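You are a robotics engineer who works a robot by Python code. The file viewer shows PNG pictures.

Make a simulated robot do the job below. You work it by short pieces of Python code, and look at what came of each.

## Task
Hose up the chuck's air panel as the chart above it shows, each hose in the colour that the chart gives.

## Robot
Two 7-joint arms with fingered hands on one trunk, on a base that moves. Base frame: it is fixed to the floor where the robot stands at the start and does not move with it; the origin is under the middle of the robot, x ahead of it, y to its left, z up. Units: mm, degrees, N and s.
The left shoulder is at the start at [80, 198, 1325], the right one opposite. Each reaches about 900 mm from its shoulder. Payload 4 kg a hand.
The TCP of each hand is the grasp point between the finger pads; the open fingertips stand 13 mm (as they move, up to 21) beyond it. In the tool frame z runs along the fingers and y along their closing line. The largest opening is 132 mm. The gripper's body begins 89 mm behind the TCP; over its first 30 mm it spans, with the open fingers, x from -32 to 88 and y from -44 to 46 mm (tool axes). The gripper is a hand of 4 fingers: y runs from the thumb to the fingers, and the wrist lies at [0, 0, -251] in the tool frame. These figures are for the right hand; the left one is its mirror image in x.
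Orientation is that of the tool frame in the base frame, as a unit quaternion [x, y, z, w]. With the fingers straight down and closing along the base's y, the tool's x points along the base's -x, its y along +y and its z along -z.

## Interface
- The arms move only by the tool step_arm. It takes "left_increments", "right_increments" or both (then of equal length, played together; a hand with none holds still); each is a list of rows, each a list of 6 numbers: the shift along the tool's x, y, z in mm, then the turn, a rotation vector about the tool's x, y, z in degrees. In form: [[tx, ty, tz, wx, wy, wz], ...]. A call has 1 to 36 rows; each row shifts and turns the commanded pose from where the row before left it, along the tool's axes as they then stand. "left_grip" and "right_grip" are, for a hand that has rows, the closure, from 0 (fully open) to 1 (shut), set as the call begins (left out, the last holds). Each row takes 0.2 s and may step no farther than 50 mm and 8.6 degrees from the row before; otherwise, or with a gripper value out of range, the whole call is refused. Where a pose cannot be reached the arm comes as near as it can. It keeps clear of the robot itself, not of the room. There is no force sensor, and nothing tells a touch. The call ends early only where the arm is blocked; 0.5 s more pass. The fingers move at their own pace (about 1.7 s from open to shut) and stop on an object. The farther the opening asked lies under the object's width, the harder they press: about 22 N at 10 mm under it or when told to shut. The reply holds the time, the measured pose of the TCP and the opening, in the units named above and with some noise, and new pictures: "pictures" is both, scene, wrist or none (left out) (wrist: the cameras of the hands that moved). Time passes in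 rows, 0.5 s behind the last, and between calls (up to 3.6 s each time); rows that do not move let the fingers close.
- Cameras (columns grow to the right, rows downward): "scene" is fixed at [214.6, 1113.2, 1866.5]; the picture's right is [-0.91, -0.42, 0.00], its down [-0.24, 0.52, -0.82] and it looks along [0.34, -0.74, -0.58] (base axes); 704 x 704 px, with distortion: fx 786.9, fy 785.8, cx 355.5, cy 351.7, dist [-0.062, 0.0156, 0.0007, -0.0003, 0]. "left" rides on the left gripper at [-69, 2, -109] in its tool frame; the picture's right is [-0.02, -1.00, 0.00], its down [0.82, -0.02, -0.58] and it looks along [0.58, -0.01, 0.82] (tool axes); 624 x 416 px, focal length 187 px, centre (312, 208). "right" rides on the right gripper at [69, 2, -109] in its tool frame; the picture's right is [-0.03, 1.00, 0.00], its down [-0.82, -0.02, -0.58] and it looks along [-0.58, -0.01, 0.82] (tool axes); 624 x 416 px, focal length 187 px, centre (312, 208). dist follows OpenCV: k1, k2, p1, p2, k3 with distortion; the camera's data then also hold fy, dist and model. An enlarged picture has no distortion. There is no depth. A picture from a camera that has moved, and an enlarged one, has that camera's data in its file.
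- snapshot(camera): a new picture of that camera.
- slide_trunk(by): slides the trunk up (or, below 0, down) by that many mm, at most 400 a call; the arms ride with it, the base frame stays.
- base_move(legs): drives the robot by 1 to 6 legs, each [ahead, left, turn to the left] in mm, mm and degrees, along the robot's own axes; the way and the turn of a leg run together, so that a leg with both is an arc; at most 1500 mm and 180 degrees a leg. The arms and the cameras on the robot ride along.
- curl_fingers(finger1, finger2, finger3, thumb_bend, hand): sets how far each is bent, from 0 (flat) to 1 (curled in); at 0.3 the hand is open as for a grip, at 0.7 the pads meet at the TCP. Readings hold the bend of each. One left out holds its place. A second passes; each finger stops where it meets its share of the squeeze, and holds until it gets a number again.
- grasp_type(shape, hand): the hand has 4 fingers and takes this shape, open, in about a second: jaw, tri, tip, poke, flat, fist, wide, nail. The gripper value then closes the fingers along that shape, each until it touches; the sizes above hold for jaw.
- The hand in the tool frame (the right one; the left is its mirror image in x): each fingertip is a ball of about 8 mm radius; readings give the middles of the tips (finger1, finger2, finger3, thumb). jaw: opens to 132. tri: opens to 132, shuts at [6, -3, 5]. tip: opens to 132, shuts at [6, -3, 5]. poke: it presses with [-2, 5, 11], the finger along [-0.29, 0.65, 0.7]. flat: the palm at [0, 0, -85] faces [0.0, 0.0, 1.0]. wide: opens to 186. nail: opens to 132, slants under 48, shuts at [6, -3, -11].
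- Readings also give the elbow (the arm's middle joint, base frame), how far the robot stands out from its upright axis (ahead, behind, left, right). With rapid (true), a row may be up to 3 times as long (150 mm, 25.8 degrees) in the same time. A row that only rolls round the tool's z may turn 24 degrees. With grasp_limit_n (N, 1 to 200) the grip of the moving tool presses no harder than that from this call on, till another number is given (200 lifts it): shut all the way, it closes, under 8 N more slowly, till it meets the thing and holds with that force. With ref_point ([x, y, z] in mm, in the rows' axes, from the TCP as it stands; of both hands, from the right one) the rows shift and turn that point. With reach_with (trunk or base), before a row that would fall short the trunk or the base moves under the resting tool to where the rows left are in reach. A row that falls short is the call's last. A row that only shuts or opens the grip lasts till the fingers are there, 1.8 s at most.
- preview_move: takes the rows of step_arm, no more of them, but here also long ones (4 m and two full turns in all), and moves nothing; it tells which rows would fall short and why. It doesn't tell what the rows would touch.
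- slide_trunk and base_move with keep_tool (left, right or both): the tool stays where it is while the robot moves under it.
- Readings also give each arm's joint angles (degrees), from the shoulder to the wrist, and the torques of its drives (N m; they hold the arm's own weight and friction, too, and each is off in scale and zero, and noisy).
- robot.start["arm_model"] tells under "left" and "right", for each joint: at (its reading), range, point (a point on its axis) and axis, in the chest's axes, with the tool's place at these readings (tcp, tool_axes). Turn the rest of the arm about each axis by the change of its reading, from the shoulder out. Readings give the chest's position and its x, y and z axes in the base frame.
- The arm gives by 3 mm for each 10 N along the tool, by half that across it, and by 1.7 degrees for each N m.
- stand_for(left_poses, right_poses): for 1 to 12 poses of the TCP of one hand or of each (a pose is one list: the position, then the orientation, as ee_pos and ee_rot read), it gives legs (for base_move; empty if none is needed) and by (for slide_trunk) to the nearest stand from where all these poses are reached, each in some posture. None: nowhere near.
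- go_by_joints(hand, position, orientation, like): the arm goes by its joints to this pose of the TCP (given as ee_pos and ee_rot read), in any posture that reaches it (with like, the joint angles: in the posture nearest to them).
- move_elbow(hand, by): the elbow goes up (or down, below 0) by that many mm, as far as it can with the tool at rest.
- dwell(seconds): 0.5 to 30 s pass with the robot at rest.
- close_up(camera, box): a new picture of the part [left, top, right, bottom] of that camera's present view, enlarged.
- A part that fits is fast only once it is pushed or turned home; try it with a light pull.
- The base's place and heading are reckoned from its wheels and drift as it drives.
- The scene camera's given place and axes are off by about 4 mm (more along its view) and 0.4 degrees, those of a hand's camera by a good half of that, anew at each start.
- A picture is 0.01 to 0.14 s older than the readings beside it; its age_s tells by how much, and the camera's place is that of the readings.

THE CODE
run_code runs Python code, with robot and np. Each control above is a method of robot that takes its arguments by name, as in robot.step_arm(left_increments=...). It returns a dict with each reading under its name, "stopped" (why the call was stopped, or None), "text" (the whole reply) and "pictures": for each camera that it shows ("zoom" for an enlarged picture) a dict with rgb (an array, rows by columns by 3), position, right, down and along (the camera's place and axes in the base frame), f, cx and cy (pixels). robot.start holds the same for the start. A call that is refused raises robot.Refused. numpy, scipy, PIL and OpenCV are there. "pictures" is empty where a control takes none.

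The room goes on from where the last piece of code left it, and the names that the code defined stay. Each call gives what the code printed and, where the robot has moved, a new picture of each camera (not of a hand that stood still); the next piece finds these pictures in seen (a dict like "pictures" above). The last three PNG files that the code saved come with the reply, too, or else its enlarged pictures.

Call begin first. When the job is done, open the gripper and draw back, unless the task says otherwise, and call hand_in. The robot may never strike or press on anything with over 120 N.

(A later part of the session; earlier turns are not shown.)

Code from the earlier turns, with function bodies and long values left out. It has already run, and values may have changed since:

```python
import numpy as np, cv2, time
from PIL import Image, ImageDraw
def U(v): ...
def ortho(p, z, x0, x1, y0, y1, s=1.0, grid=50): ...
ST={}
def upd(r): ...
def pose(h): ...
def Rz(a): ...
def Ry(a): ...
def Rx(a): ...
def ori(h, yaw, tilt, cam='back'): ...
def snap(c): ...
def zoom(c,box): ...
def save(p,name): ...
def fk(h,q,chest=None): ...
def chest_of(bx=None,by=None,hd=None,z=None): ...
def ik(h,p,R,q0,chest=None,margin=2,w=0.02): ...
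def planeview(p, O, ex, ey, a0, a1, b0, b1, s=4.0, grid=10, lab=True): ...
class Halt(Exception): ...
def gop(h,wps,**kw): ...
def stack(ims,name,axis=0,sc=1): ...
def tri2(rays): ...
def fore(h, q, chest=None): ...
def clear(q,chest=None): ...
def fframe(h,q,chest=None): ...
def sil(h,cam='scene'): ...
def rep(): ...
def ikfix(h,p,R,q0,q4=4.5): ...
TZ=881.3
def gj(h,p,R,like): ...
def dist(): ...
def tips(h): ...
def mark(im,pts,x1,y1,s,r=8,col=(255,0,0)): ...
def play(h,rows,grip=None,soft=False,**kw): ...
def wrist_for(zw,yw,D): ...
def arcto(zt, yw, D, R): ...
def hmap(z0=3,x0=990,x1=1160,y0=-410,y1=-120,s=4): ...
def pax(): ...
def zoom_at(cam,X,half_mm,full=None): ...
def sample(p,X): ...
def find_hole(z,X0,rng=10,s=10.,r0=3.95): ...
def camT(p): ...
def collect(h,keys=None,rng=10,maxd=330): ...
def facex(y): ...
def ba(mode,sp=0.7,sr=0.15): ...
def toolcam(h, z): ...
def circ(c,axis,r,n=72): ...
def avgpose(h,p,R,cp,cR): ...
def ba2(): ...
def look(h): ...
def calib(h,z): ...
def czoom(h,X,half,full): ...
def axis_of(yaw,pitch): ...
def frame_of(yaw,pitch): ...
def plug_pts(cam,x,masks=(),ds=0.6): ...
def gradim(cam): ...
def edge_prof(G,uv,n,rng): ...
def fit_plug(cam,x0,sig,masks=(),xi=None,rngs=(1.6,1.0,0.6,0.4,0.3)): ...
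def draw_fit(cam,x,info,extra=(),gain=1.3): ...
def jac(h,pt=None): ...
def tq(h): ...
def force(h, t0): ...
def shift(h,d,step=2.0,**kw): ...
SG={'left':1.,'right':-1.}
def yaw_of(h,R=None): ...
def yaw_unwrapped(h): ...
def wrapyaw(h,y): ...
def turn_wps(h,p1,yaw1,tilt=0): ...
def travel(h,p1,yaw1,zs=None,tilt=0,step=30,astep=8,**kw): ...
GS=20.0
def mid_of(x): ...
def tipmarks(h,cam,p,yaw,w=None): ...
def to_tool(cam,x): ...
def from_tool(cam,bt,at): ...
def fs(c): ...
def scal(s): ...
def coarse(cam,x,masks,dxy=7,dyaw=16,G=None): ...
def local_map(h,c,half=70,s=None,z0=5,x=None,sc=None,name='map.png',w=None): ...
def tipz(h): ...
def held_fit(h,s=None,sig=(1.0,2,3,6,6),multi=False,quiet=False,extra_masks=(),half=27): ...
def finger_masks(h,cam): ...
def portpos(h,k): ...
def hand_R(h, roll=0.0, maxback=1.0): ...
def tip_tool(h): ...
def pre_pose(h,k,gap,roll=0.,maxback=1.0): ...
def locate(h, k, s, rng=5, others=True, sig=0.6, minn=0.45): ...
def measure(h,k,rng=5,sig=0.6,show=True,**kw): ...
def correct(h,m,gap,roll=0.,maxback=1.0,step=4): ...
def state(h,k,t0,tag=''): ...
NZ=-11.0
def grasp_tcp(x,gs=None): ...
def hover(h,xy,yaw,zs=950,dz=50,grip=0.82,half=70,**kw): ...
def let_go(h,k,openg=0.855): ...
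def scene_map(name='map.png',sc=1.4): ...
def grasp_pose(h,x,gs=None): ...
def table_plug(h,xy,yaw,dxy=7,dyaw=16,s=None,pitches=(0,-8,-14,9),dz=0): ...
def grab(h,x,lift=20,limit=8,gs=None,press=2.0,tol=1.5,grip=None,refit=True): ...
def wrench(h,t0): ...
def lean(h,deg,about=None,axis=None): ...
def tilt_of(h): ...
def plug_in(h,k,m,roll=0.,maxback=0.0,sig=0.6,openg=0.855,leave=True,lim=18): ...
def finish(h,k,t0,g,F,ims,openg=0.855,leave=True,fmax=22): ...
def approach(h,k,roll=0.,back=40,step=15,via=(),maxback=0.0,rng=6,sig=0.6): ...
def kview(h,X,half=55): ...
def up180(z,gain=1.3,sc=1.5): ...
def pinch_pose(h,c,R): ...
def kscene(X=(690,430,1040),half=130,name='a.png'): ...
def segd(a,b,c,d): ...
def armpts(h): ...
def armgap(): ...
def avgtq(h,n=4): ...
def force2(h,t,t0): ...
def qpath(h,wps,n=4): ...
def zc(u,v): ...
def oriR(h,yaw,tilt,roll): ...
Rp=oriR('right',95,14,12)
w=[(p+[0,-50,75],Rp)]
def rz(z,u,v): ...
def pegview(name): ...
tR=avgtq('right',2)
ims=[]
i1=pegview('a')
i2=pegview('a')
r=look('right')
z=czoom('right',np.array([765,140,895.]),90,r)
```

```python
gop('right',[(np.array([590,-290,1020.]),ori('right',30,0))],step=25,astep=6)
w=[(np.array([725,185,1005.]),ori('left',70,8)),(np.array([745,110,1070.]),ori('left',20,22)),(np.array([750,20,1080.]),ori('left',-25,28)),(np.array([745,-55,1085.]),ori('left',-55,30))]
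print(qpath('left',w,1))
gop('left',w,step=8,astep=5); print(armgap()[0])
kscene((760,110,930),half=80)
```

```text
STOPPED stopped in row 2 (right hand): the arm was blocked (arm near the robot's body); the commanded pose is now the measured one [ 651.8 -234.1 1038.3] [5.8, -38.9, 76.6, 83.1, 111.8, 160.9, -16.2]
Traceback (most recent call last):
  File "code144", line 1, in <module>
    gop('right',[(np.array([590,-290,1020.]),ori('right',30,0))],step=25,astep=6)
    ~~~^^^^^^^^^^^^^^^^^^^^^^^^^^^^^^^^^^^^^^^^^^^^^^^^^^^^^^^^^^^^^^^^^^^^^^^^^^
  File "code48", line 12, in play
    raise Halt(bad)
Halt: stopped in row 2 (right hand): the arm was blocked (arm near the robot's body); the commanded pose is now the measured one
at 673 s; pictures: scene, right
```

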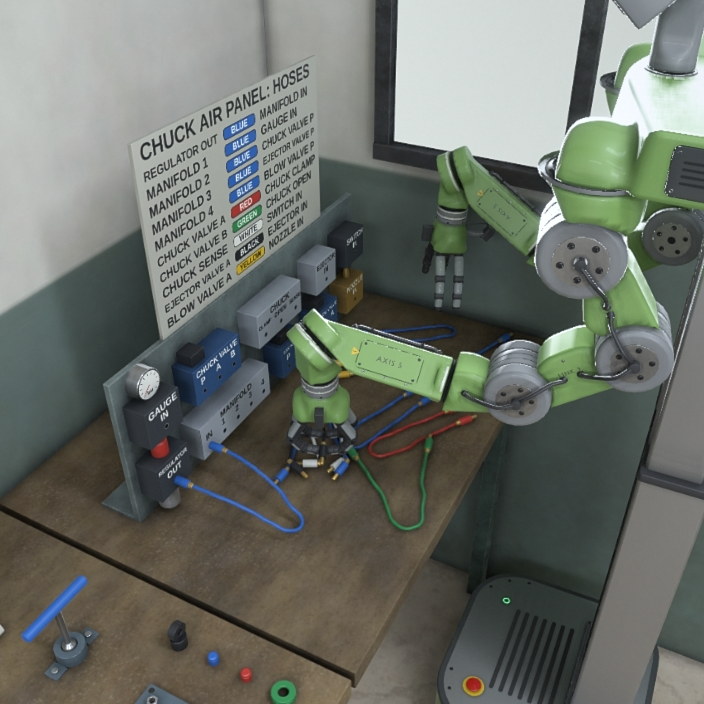

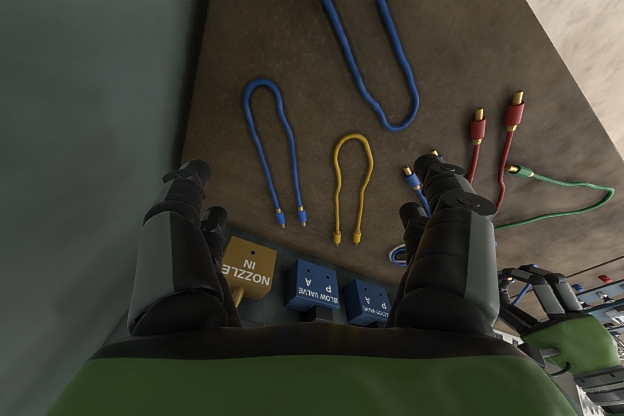

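```python
gop('right',[(np.array([690,-235,985.]),ori('right',25,5))],step=12,astep=4)
w=[(np.array([725,185,1005.]),ori('left',70,8)),(np.array([745,110,1070.]),ori('left',20,22)),(np.array([750,20,1080.]),ori('left',-25,28)),(np.array([745,-45,1090.]),ori('left',-55,30))]
print(qpath('left',w,1))
gop('left',w,step=8,astep=5); print(armgap()[0])
kscene((760,110,930),half=80)
```

```text
right at [ 689.3 -235.2  984.9] err [-0.7 -0.2 -0.1] [-0.05 -0.06  0.2 ] w 131.9 q [5.0, -26.5, 59.9, 81.4, 126.8, 142.6, 4.4]
[[  -3.95  -26.73   79.96   55.61   42.68 -135.48   32.83    0.  ]
 [ -17.33  -29.41   74.55   76.88   33.87 -130.89   -9.9     0.01]
 [ -19.37  -26.41   66.03   85.83   43.59 -120.53  -52.9     0.01]
 [ -19.53  -18.36   63.98   79.85   60.03 -123.88  -75.      0.  ]]
left at [ 747.1  -45.6 1088.3] err [ 2.1 -0.6 -1.7] [-0.02  0.09 -0.01] w 2.7 q [-19.8, -21.7, 68.7, 75.5, 57.4, -119.6, -78.2]
203.7668169383401
at 688 s; pictures: scene, right, left, a.png
```

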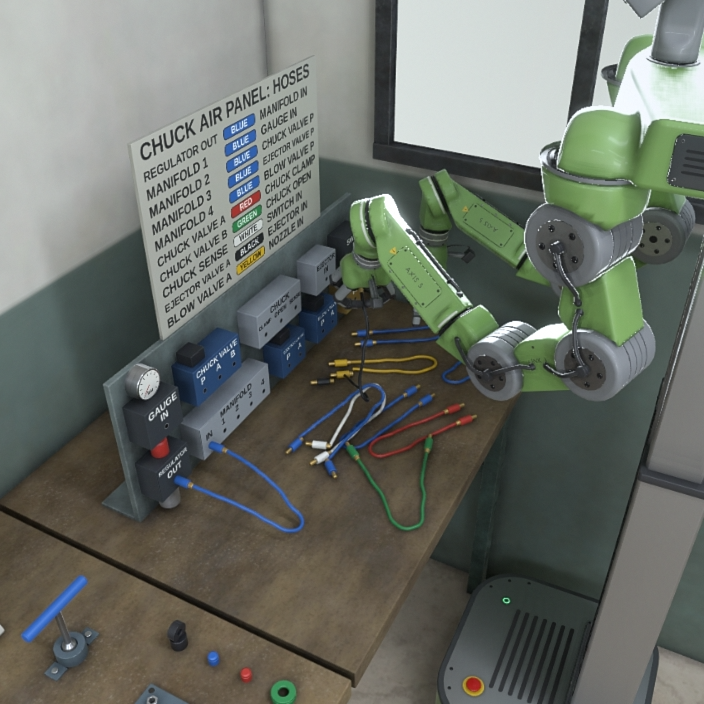

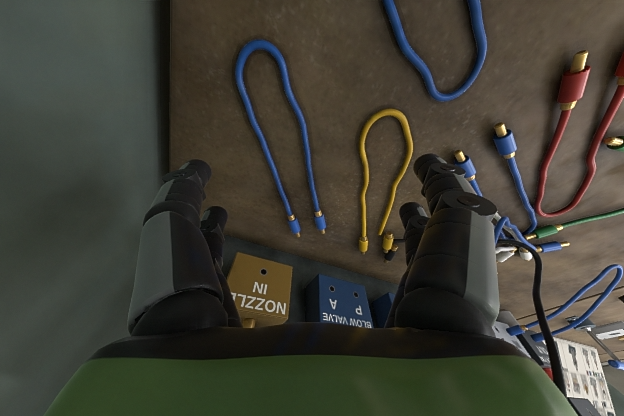

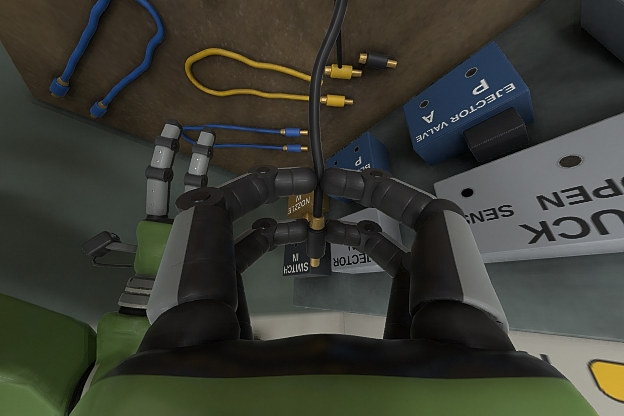

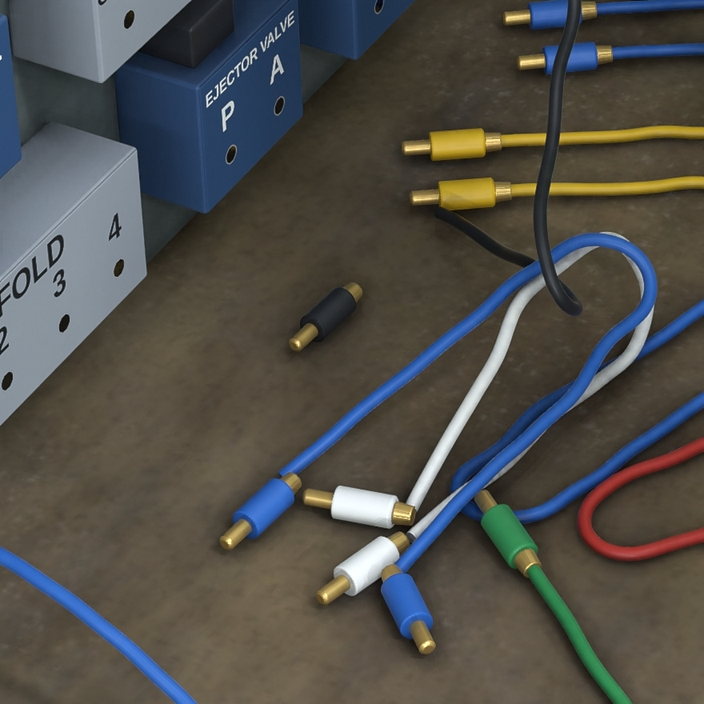

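```python
ims=[]
for i in range(3):
    z=zoom('scene',[290,345,390,445]); ims.append(Image.fromarray(z['rgb']).resize((560,560))); print(ST.get('time'))
    upd(robot.dwell(seconds=1.0))
stack(ims,'a.png',1)
l=look('left'); z=zoom('left',[280,10,430,110]); save(z,'b.png')
```

```text
None
None
None
at 697 s; pictures: scene, a.png, b.png
```

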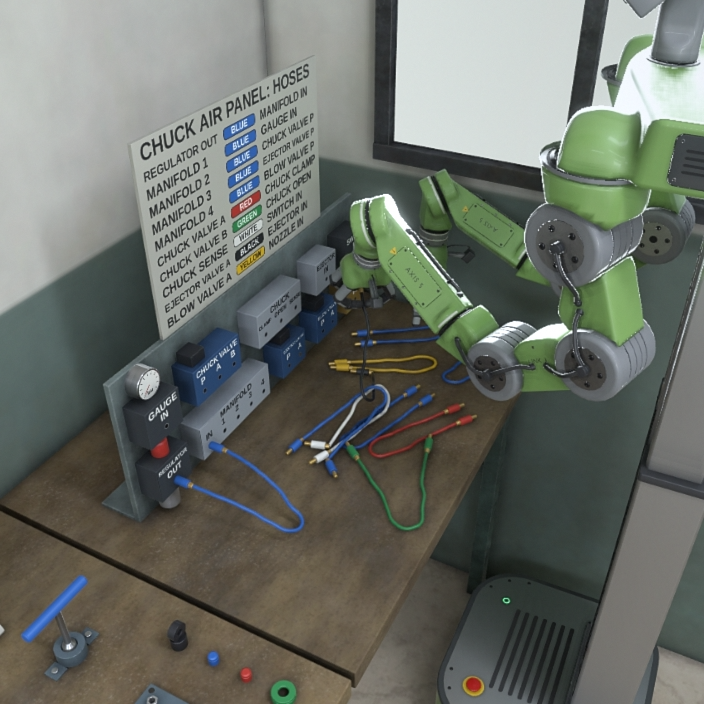

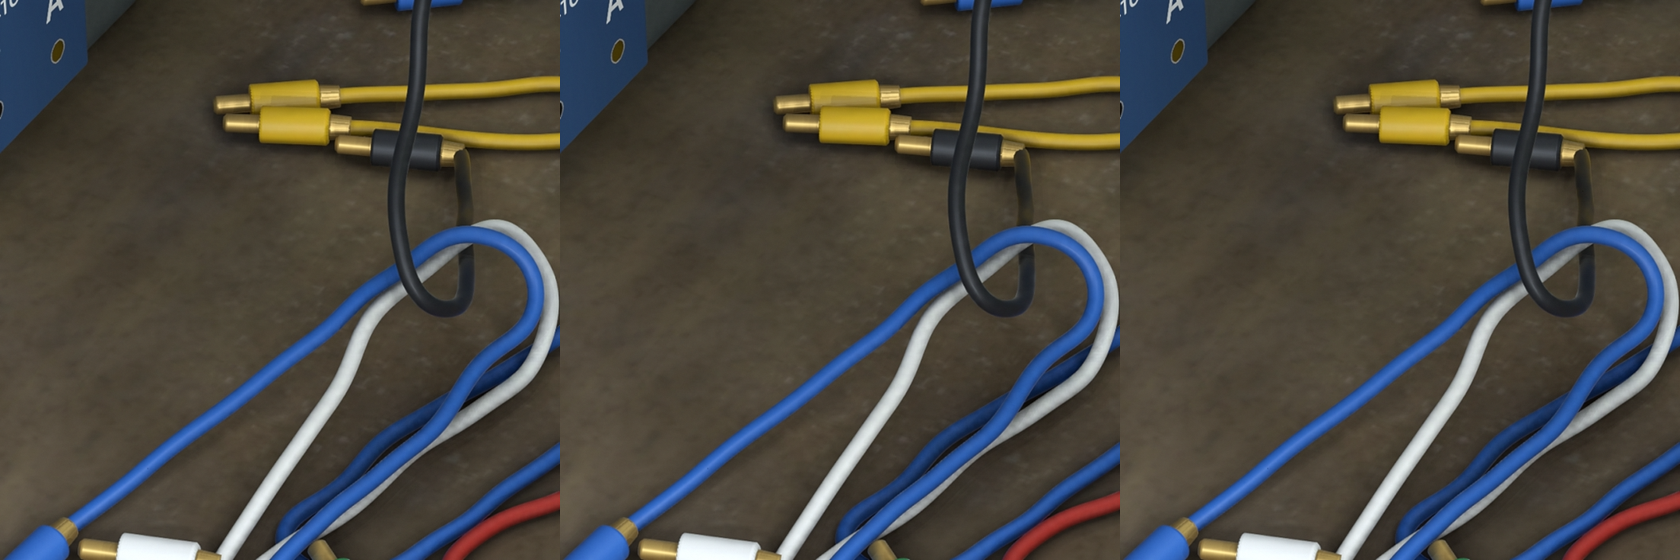

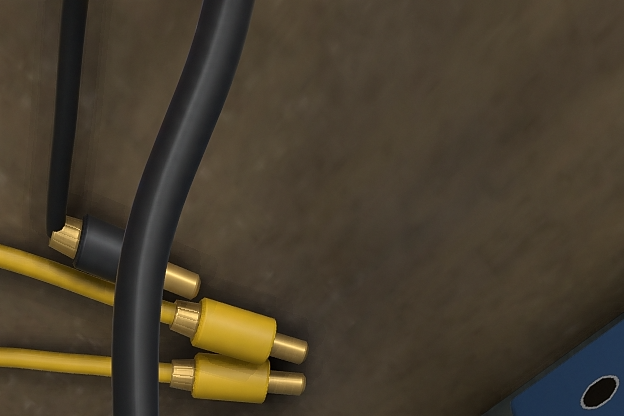

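```python
w=[(np.array([740,90,1085.]),ori('left',-50,30)),(np.array([730,210,1050.]),ori('left',-45,28)),(np.array([715,290,1060.]),ori('left',-40,28))]
print(qpath('left',w,1))
gop('left',w,step=8,astep=4); print(armgap()[0])
upd(robot.dwell(seconds=1.0))
kscene((750,110,930),half=80)
```

```text
[[   1.37  -31.1    71.48   82.07   68.17 -126.63  -86.93    0.  ]
 [  20.17  -30.46   68.09   80.06   72.86 -129.95  -98.28    0.  ]
 [  32.84  -28.78   70.91   75.91   78.88 -135.9  -100.35    0.  ]]
left at [ 710.8  290.4 1060.8] err [-4.2  0.4  0.8] [ 0.01 -0.46  0.14] w 2.7 q [33.5, -31.5, 71.4, 76.3, 76.8, -132.7, -104.0]
340.0335157609941
at 711 s; pictures: scene, left, a.png
```

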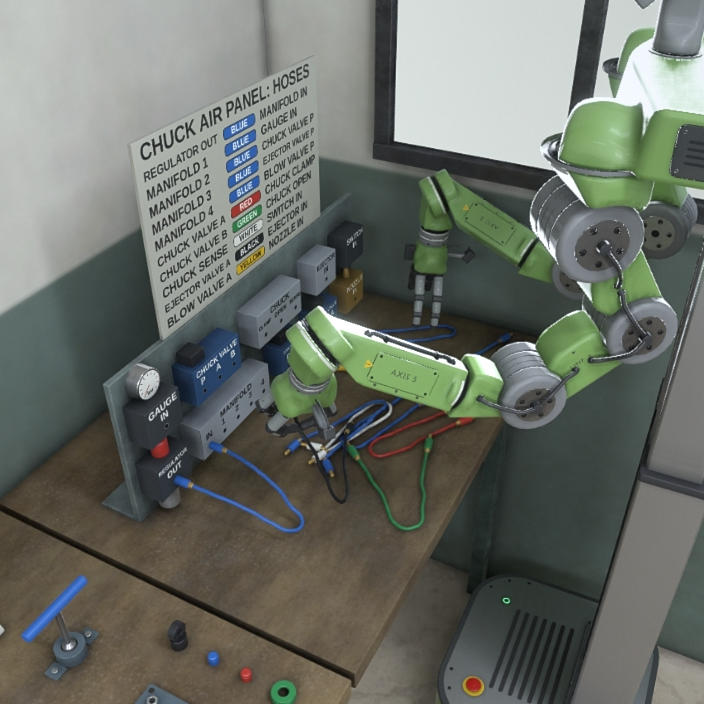

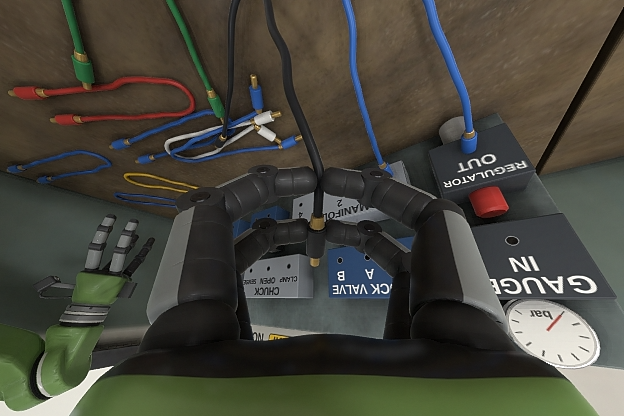

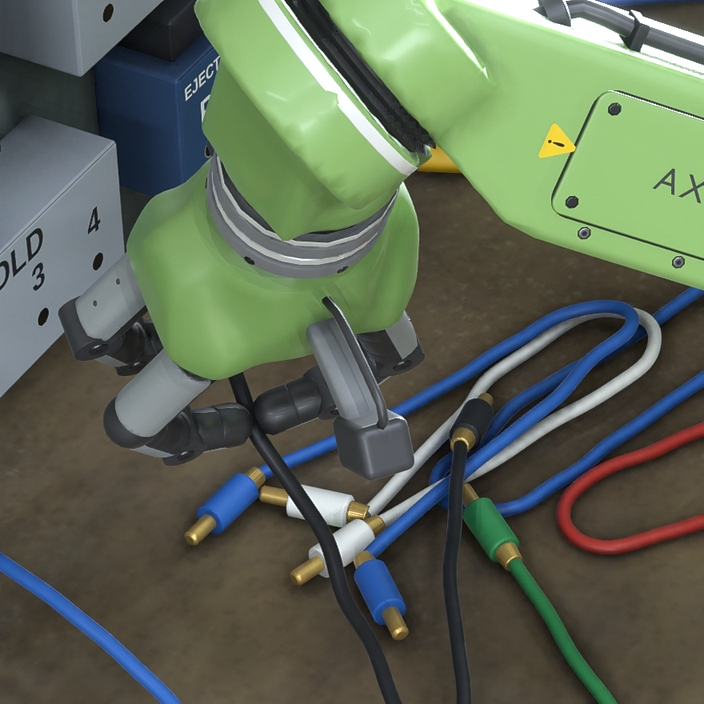

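```python
w=[(np.array([725,260,1150.]),ori('left',-40,34)),(np.array([740,250,1270.]),ori('left',-40,45)),(np.array([745,300,1325.]),ori('left',-35,50))]
print(qpath('left',w,1))
gop('left',w,step=10,astep=4); print(armgap()[0])
upd(robot.dwell(seconds=1.0))
kscene((720,250,1050),half=130)
```

```text
[[  31.12  -34.67   86.23   72.95   86.99 -139.01  -91.71    0.01]
 [  34.42  -26.14   93.     70.95  108.41 -148.8   -73.65    0.01]
 [  42.44  -15.45   93.     64.92  116.93 -150.59  -68.08    0.01]]
left at [ 745.5  301.6 1324.2] err [ 0.5  1.6 -0.8] [0.03 0.14 0.06] w 2.7 q [42.3, -13.1, 93.0, 64.8, 119.8, -153.4, -63.7]
365.6042354658461
at 720 s; pictures: scene, left, a.png
```

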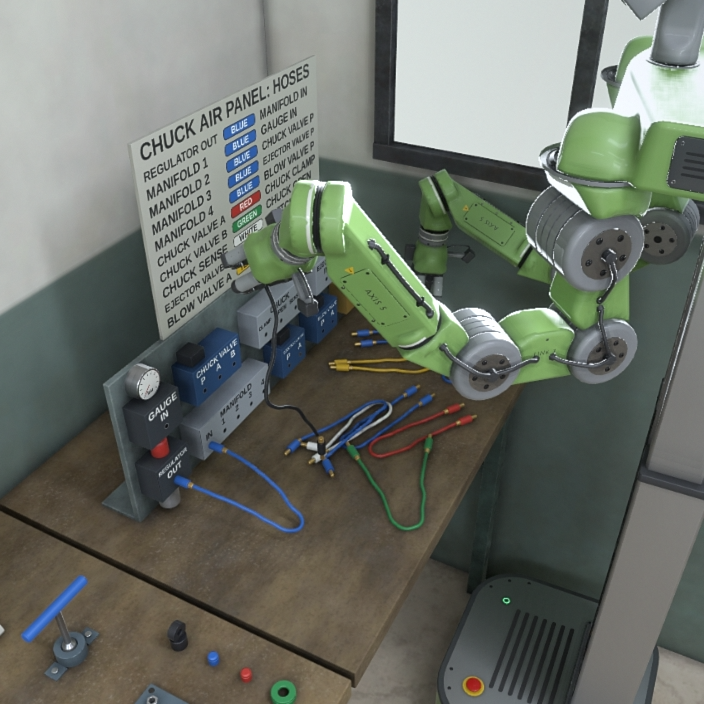

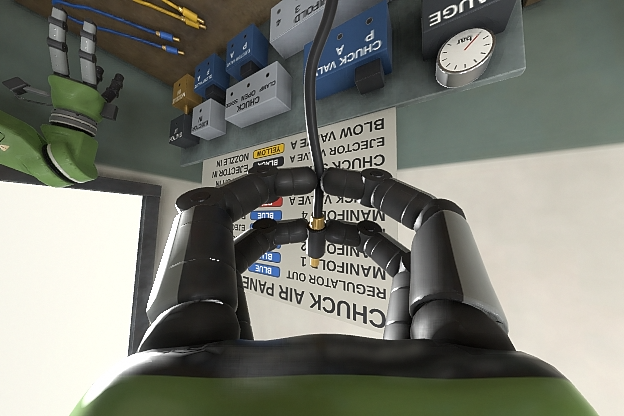

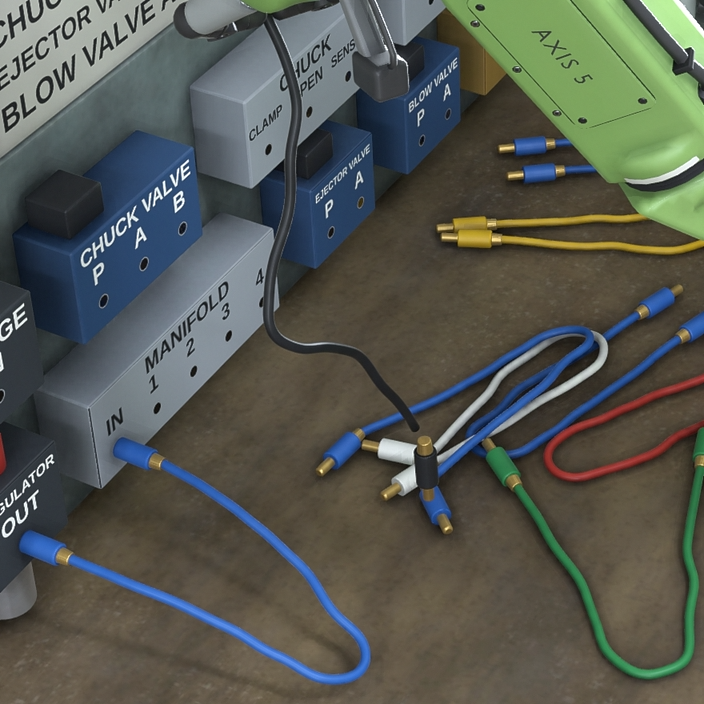

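```python
ims=[]
for i in range(4):
    z=zoom('scene',[250,370,370,490]); ims.append(Image.fromarray(z['rgb']).resize((470,470)))
    upd(robot.dwell(seconds=1.3))
stack(ims,'a.png',1)
```

```text
at 730 s; pictures: scene, a.png
```

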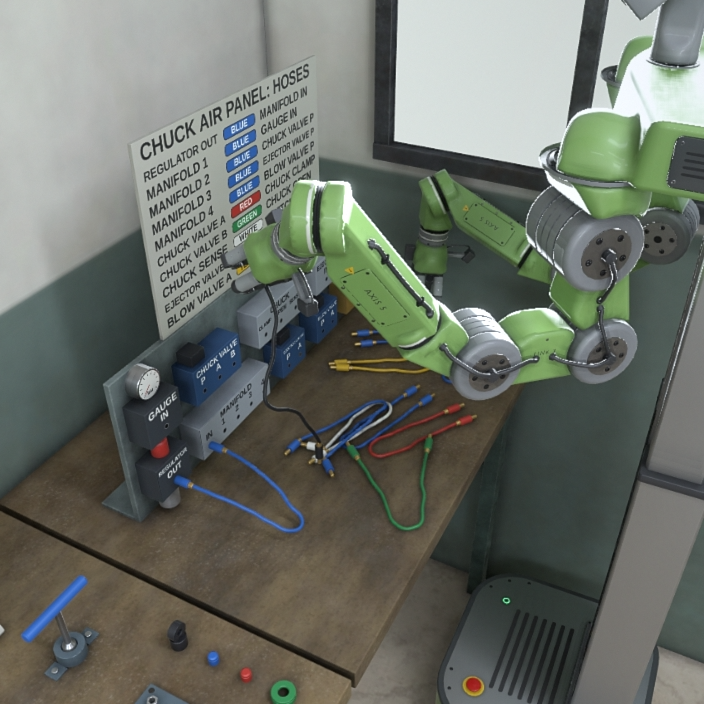

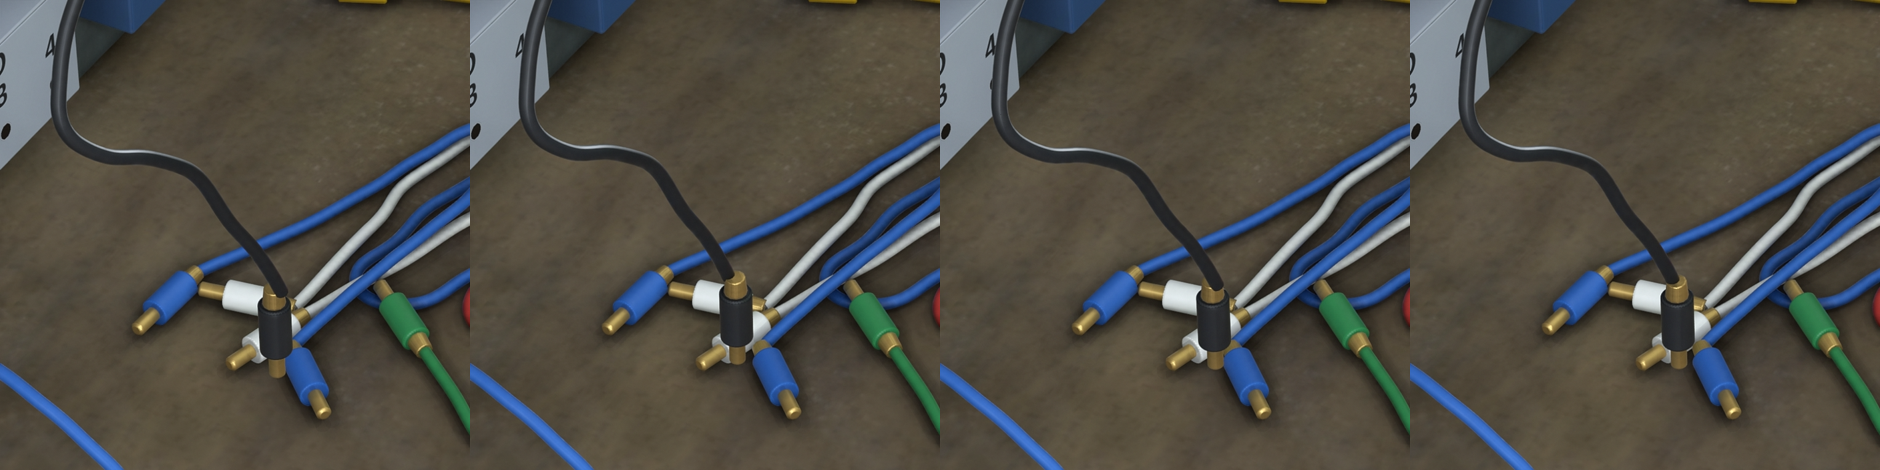

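```python
w=[(np.array([790,420,1325.]),ori('left',-20,52)),(np.array([800,500,1320.]),ori('left',-10,52))]
w2=[(np.array([800,505,1200.]),ori('left',-5,42))]
print(qpath('left',w+w2,1))
gop('left',w,step=8,astep=3); upd(robot.dwell(seconds=3.0))
kscene((740,480,1050),half=130,name='b.png')
gop('left',w2,step=8,astep=3); upd(robot.dwell(seconds=1.0))
kscene((740,480,1000),half=130)
```

```text
[[  49.03    6.26   75.8    59.92  102.74 -137.88  -74.59    0.01]
 [  52.94   15.42   66.89   56.88   92.42 -129.45  -79.81    0.  ]
 [  49.      7.93   59.37   62.71   76.45 -124.25  -85.21    0.  ]]
left at [ 797.1  502.  1321. ] err [-2.9  2.   1. ] [0.13 0.2  0.09] w 2.7 q [53.3, 14.7, 66.4, 58.2, 92.6, -129.7, -79.7]
left at [ 799.4  503.3 1199.3] err [-0.6 -1.7 -0.7] [ 0.18 -0.25  0.04] w 2.7 q [49.0, 6.7, 58.2, 64.5, 75.7, -122.8, -86.6]
at 748 s; pictures: scene, left, b.png, a.png
```

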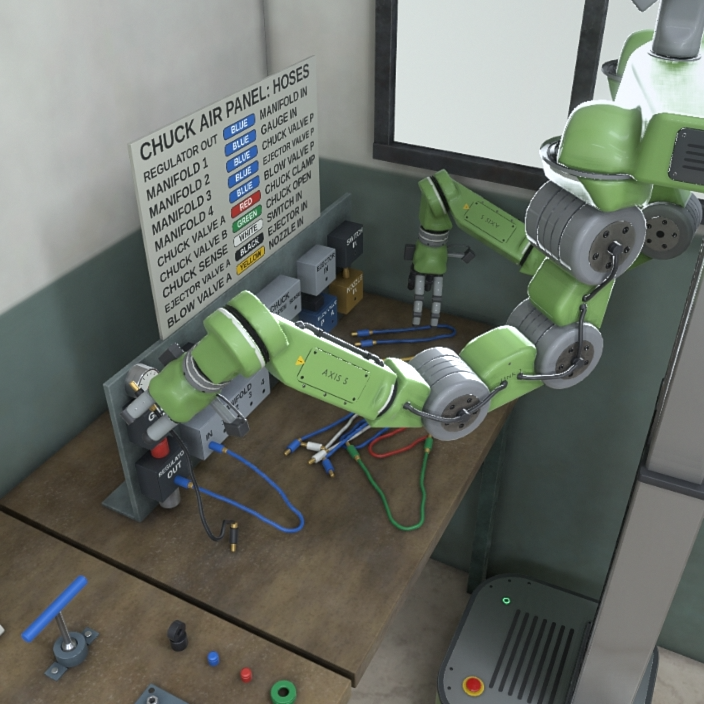

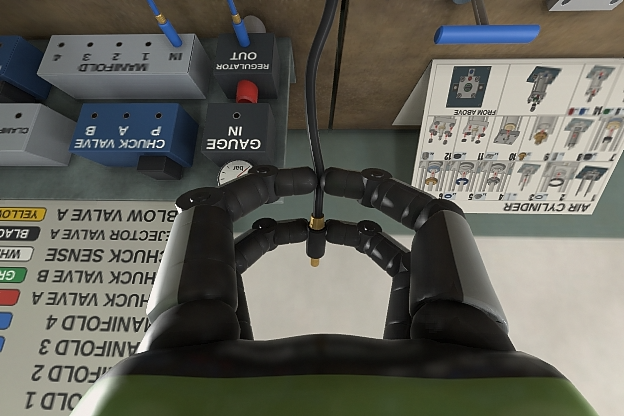

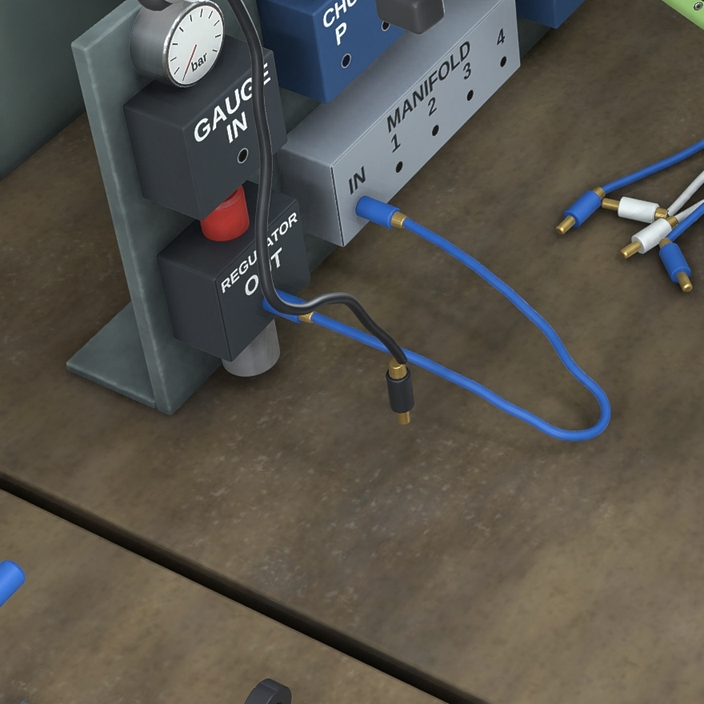

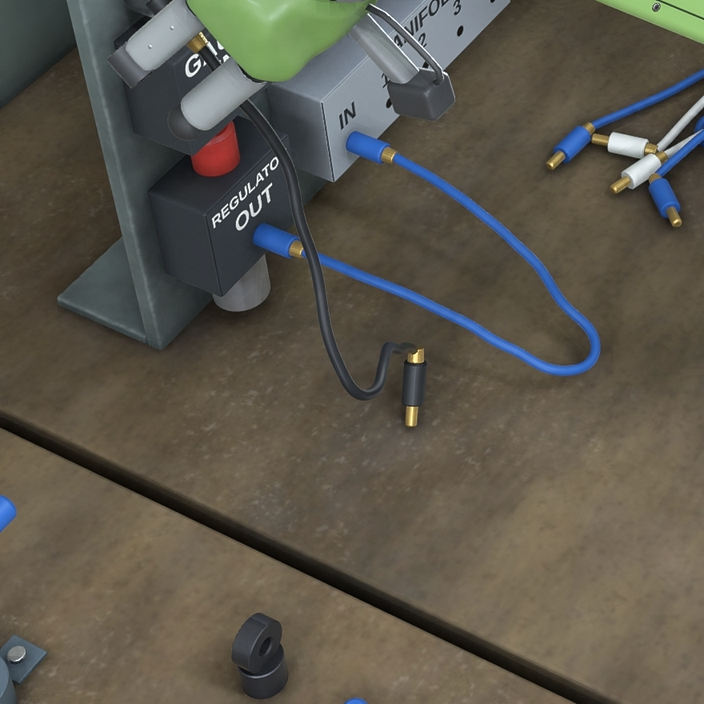

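```python
w=[(np.array([780,505,1080.]),ori('left',5,22)),(np.array([770,503,990.]),ori('left',12,8))]
print(qpath('left',w,1))
gop('left',w,step=8,astep=3); upd(robot.dwell(seconds=1.0))
kscene((700,480,920),half=120)
```

```text
[[  42.15    7.61   51.08   59.19   56.19 -123.79  -79.13    0.  ]
 [  38.35   15.54   40.14   48.62   44.28 -119.81  -74.29    0.  ]]
left at [773.  503.4 988.9] err [ 3.   0.4 -1.1] [-0.11 -0.08 -0.38] w 2.7 q [38.4, 15.2, 41.6, 47.3, 44.2, -119.4, -75.0]
at 759 s; pictures: scene, left, a.png
```

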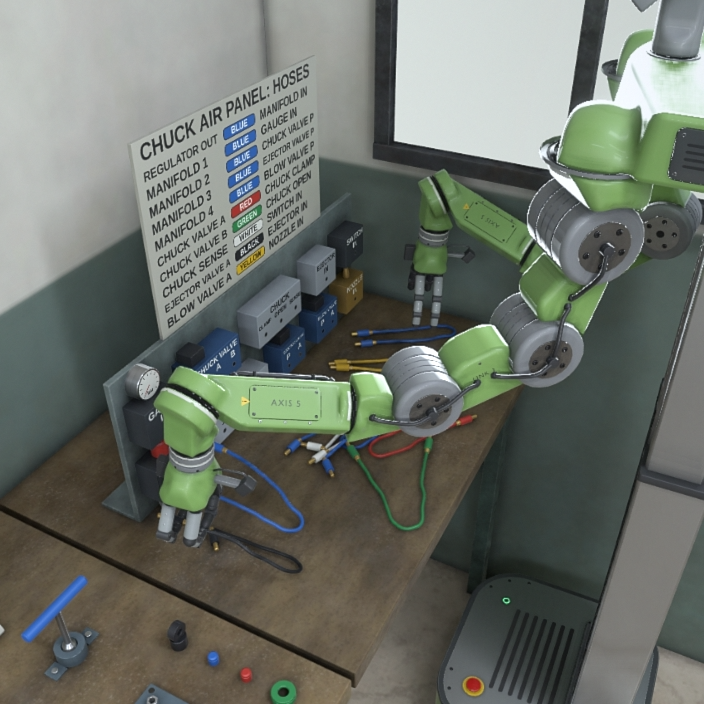

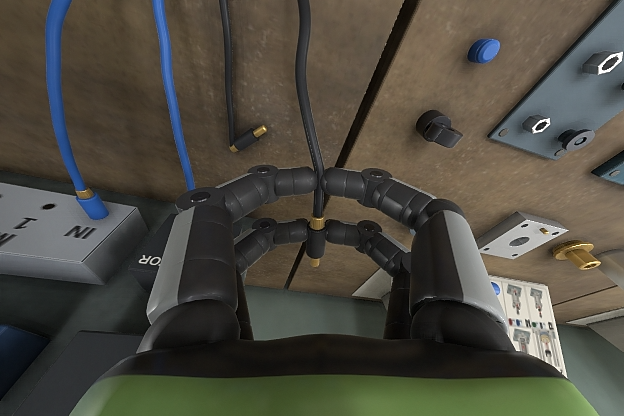

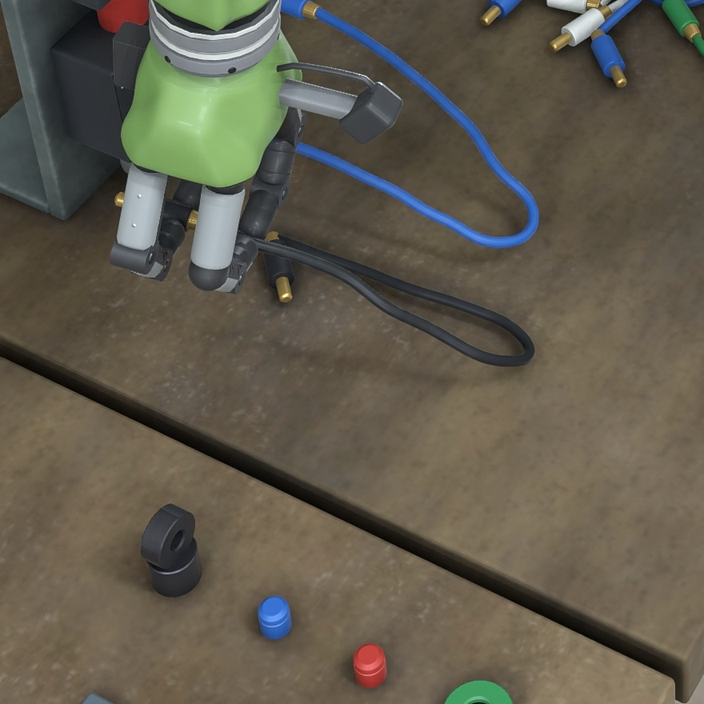

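```python
def set_down(h,xy,yaw,openg=0.8,zs=60):
    R=ori(h,yaw,0); p=np.array([xy[0],xy[1],TZ+7.3+NZ+1.5])
    gop(h,[(p+[0,0,25],R)],step=10,astep=4,verbose=False); t0=tq(h)
    gop(h,[(p,R)],step=5,astep=4,verbose=False); print('F',force(h,t0).round(1),pose(h)[0])
    play(h,[[0]*6]*4,grip=openg); shift(h,[0,0,zs],step=10)
print(qpath('left',[(np.array([790,510,880.]),ori('left',2,0))],2))
set_down('left',(790,510),2)
kscene((700,480,920),half=120)
```

```text
[[  37.44   25.71   28.2    39.01   36.82 -108.66  -85.11    0.01]
 [  36.23   43.71    8.09   26.22   27.88  -93.19  -95.74    0.02]]
F [ 0.6  0.2 -1.9] [789.3 510.3 878.8]
at 767 s; pictures: scene, left, a.png
```

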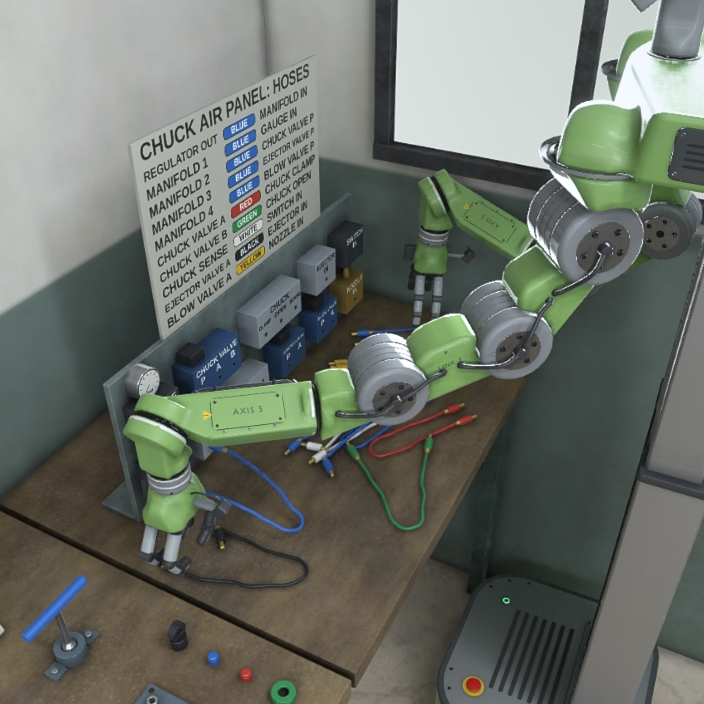

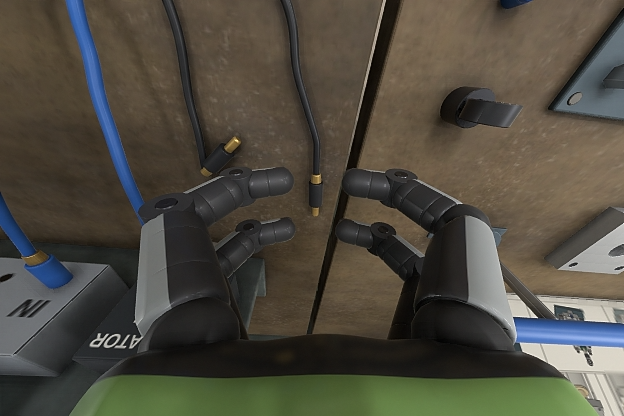

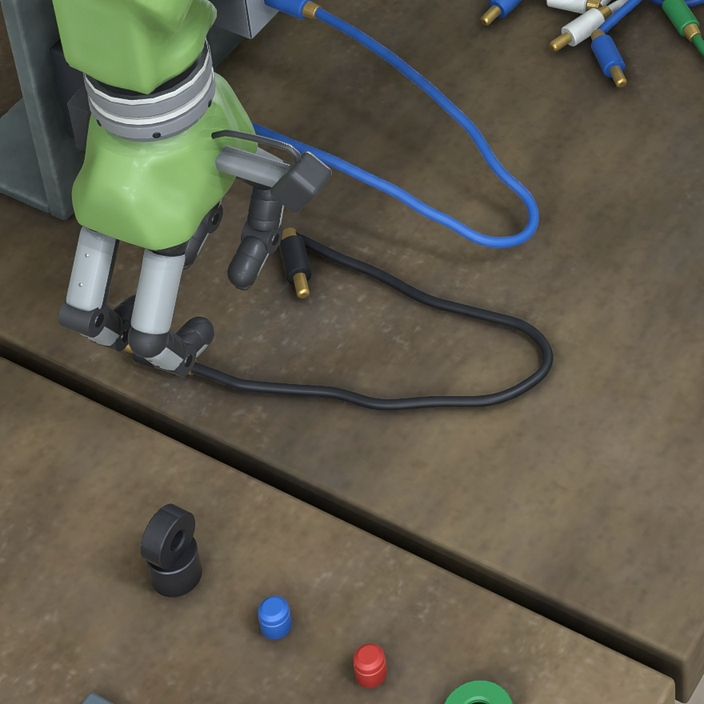

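```python
gop('left',[(np.array([740,480,1010.]),ori('left',10,5))],step=15,astep=5)
s=scal(snap('scene')); im=ortho(s,TZ+6,560,880,-120,320,2.6,20); im.save('map.png')
```

```text
left at [ 738.9  478.5 1009.9] err [-1.1 -1.5 -0.1] [ 0.47  0.21 -0.21] w 27.5 q [37.5, 5.2, 53.9, 48.8, 48.6, -129.6, -69.9]
at 769 s; pictures: scene, left, map.png
```

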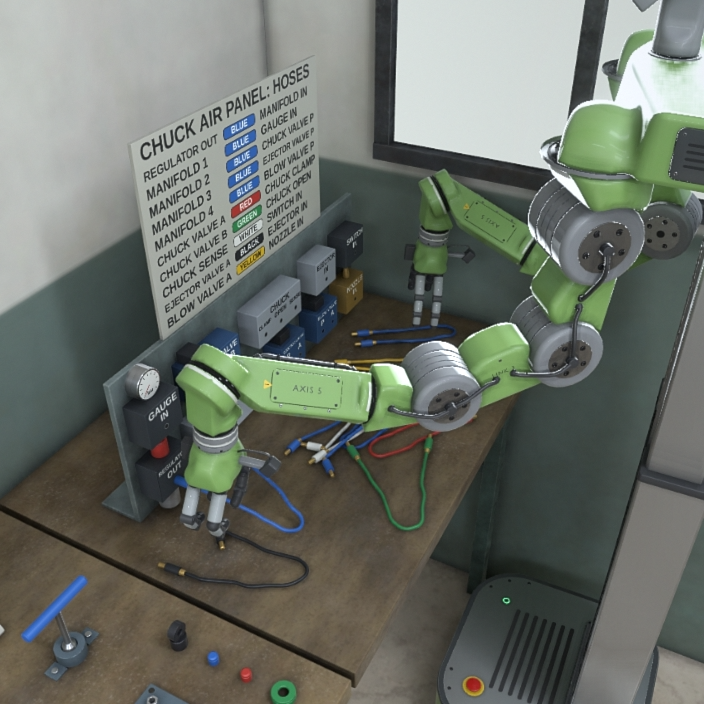

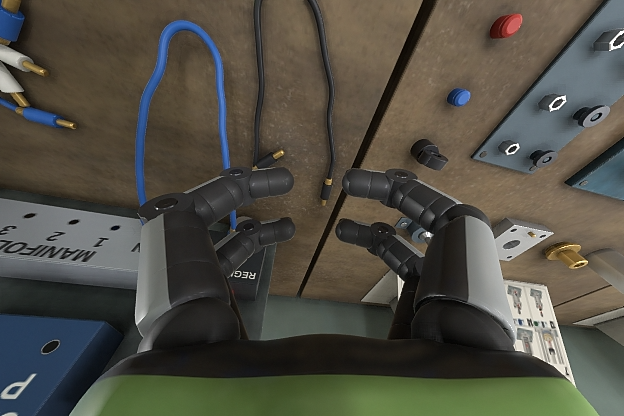

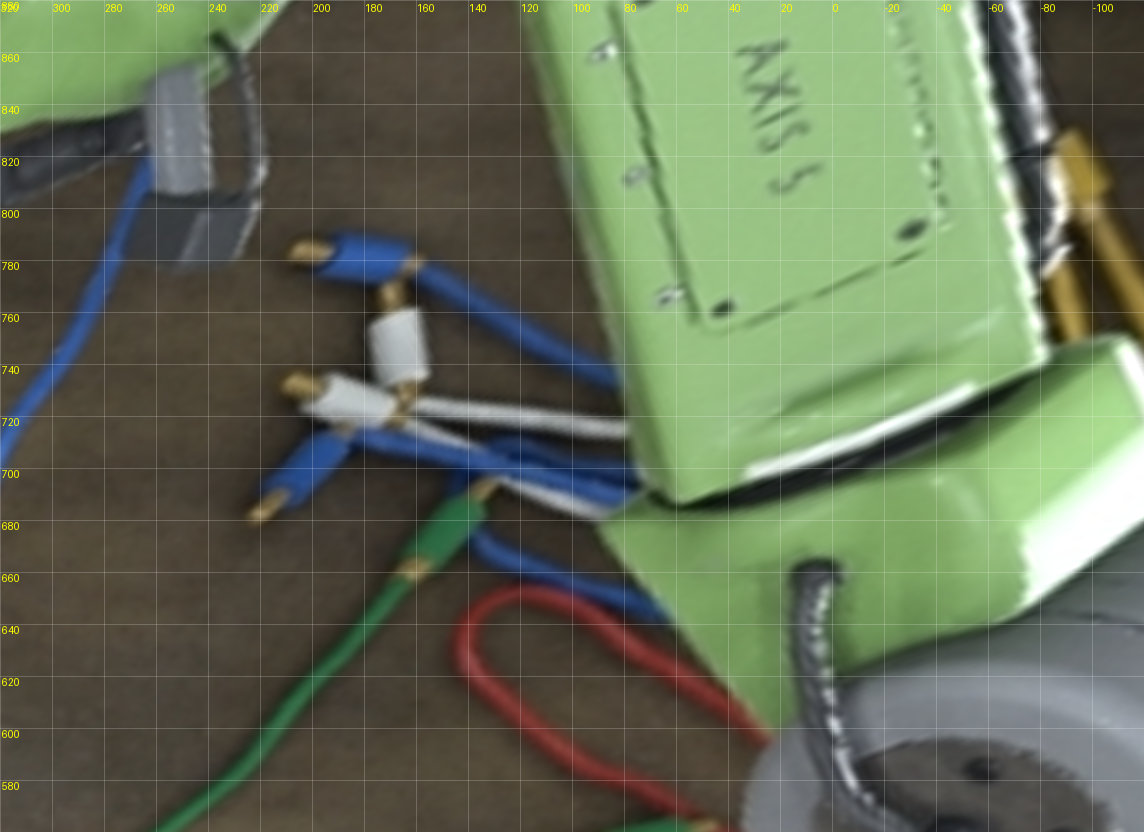

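```python
print(GS)
gop('left',[(np.array([770,250,1010.]),ori('left',55,0))],step=20,astep=7,grip=0.82)
x,info=hover('left',(781,180),85,zs=960)
```

```text
20.0
left at [ 772.2  250.5 1011. ] err [2.2 0.5 1. ] [-0.35 -0.31  0.44] w 23.0 q [9.4, -10.1, 74.2, 41.8, 49.6, -133.5, 6.1]
plug [780.58 195.03 887.81  82.17  -0.16] good 0.76
at 774 s; pictures: scene, left, map.png
```

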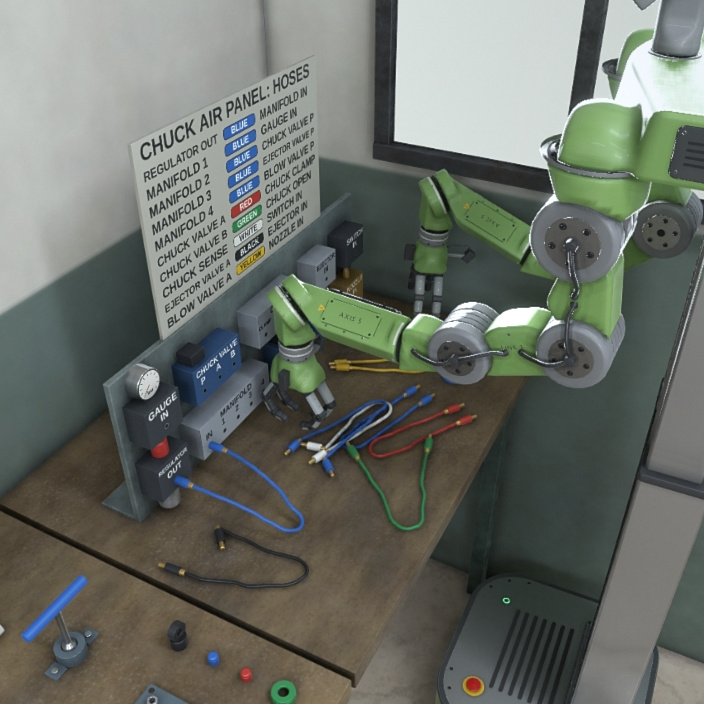

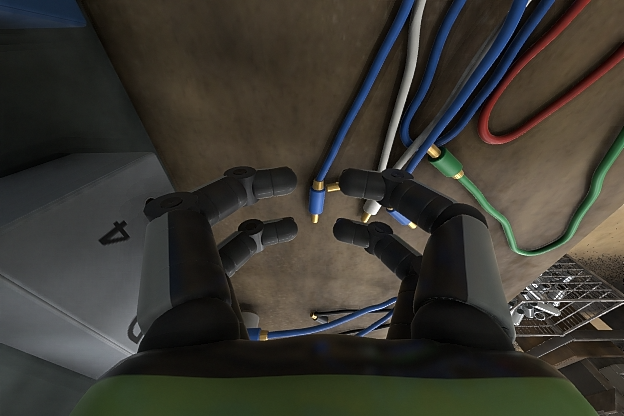

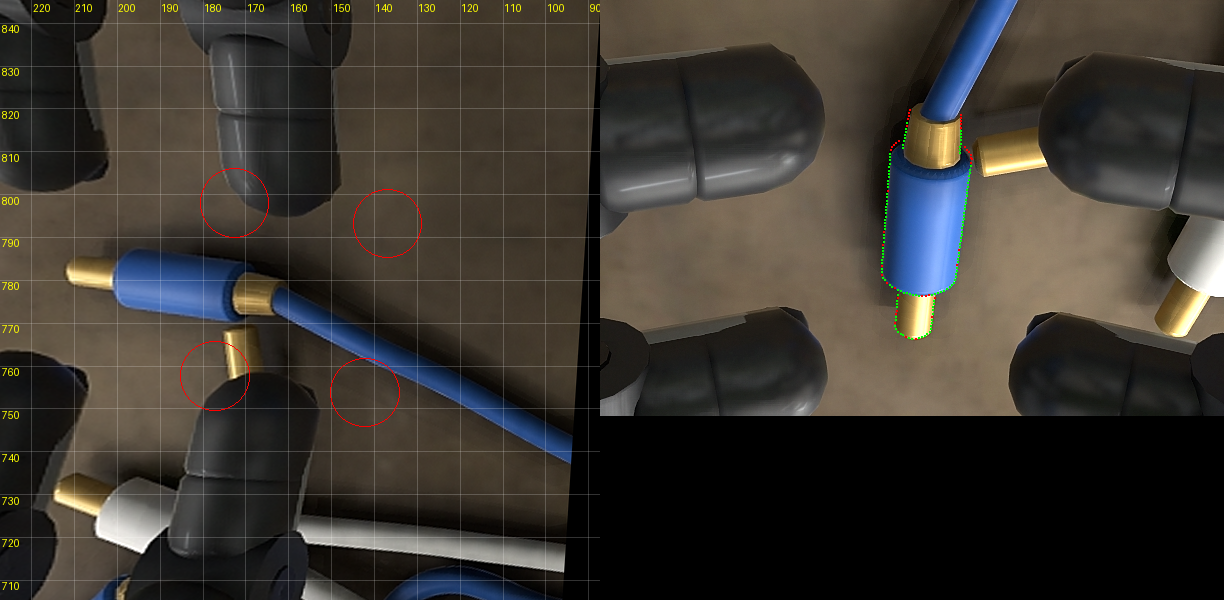

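```python
def slide_plug(h,x,d,gs=13,dyaw=0,press=1.5,step=4):
    R=ori(h,x[3],0); c=x[:3]-gs*axis_of(x[3],x[4]); p=np.r_[c[:2],c[2]+12.4]-R@np.array([SG[h]*18,0,NZ])
    gop(h,[(p+[0,0,14],R)],step=10,astep=5,grip=0.935,verbose=False); play(h,[[0]*6]*2); print(ST[h+'_fingertips']); t0=tq(h)
    gop(h,[(p+[0,0,1],R)],step=3,verbose=False); F=force(h,t0)
    for i in range(5):
        if F[2]<-2.0: break
        shift(h,[0,0,-1.2]); F=force(h,t0)
    print('F',F.round(1),pose(h)[0]-p)
    shift(h,np.r_[d,0],step=step); shift(h,[0,0,30],step=8)
slide_plug('left',x,60*axis_of(84,0)[:2])
x,info=hover('left',mid_of(x)[:2]+60*axis_of(84,0)[:2],84,zs=925)
```

```text
[[-18.3, 12.2, -11.3], [18.7, 11.4, -11.0], [18.7, -12.4, -11.2], [-19.5, -12.9, -10.1]]
F [ 0.8 -0.1 -1.6] [ 0.84 -0.92 -3.84]
plug [777.81 247.74 888.3   79.55   0.79] good 0.1
at 786 s; pictures: scene, left, map.png
```

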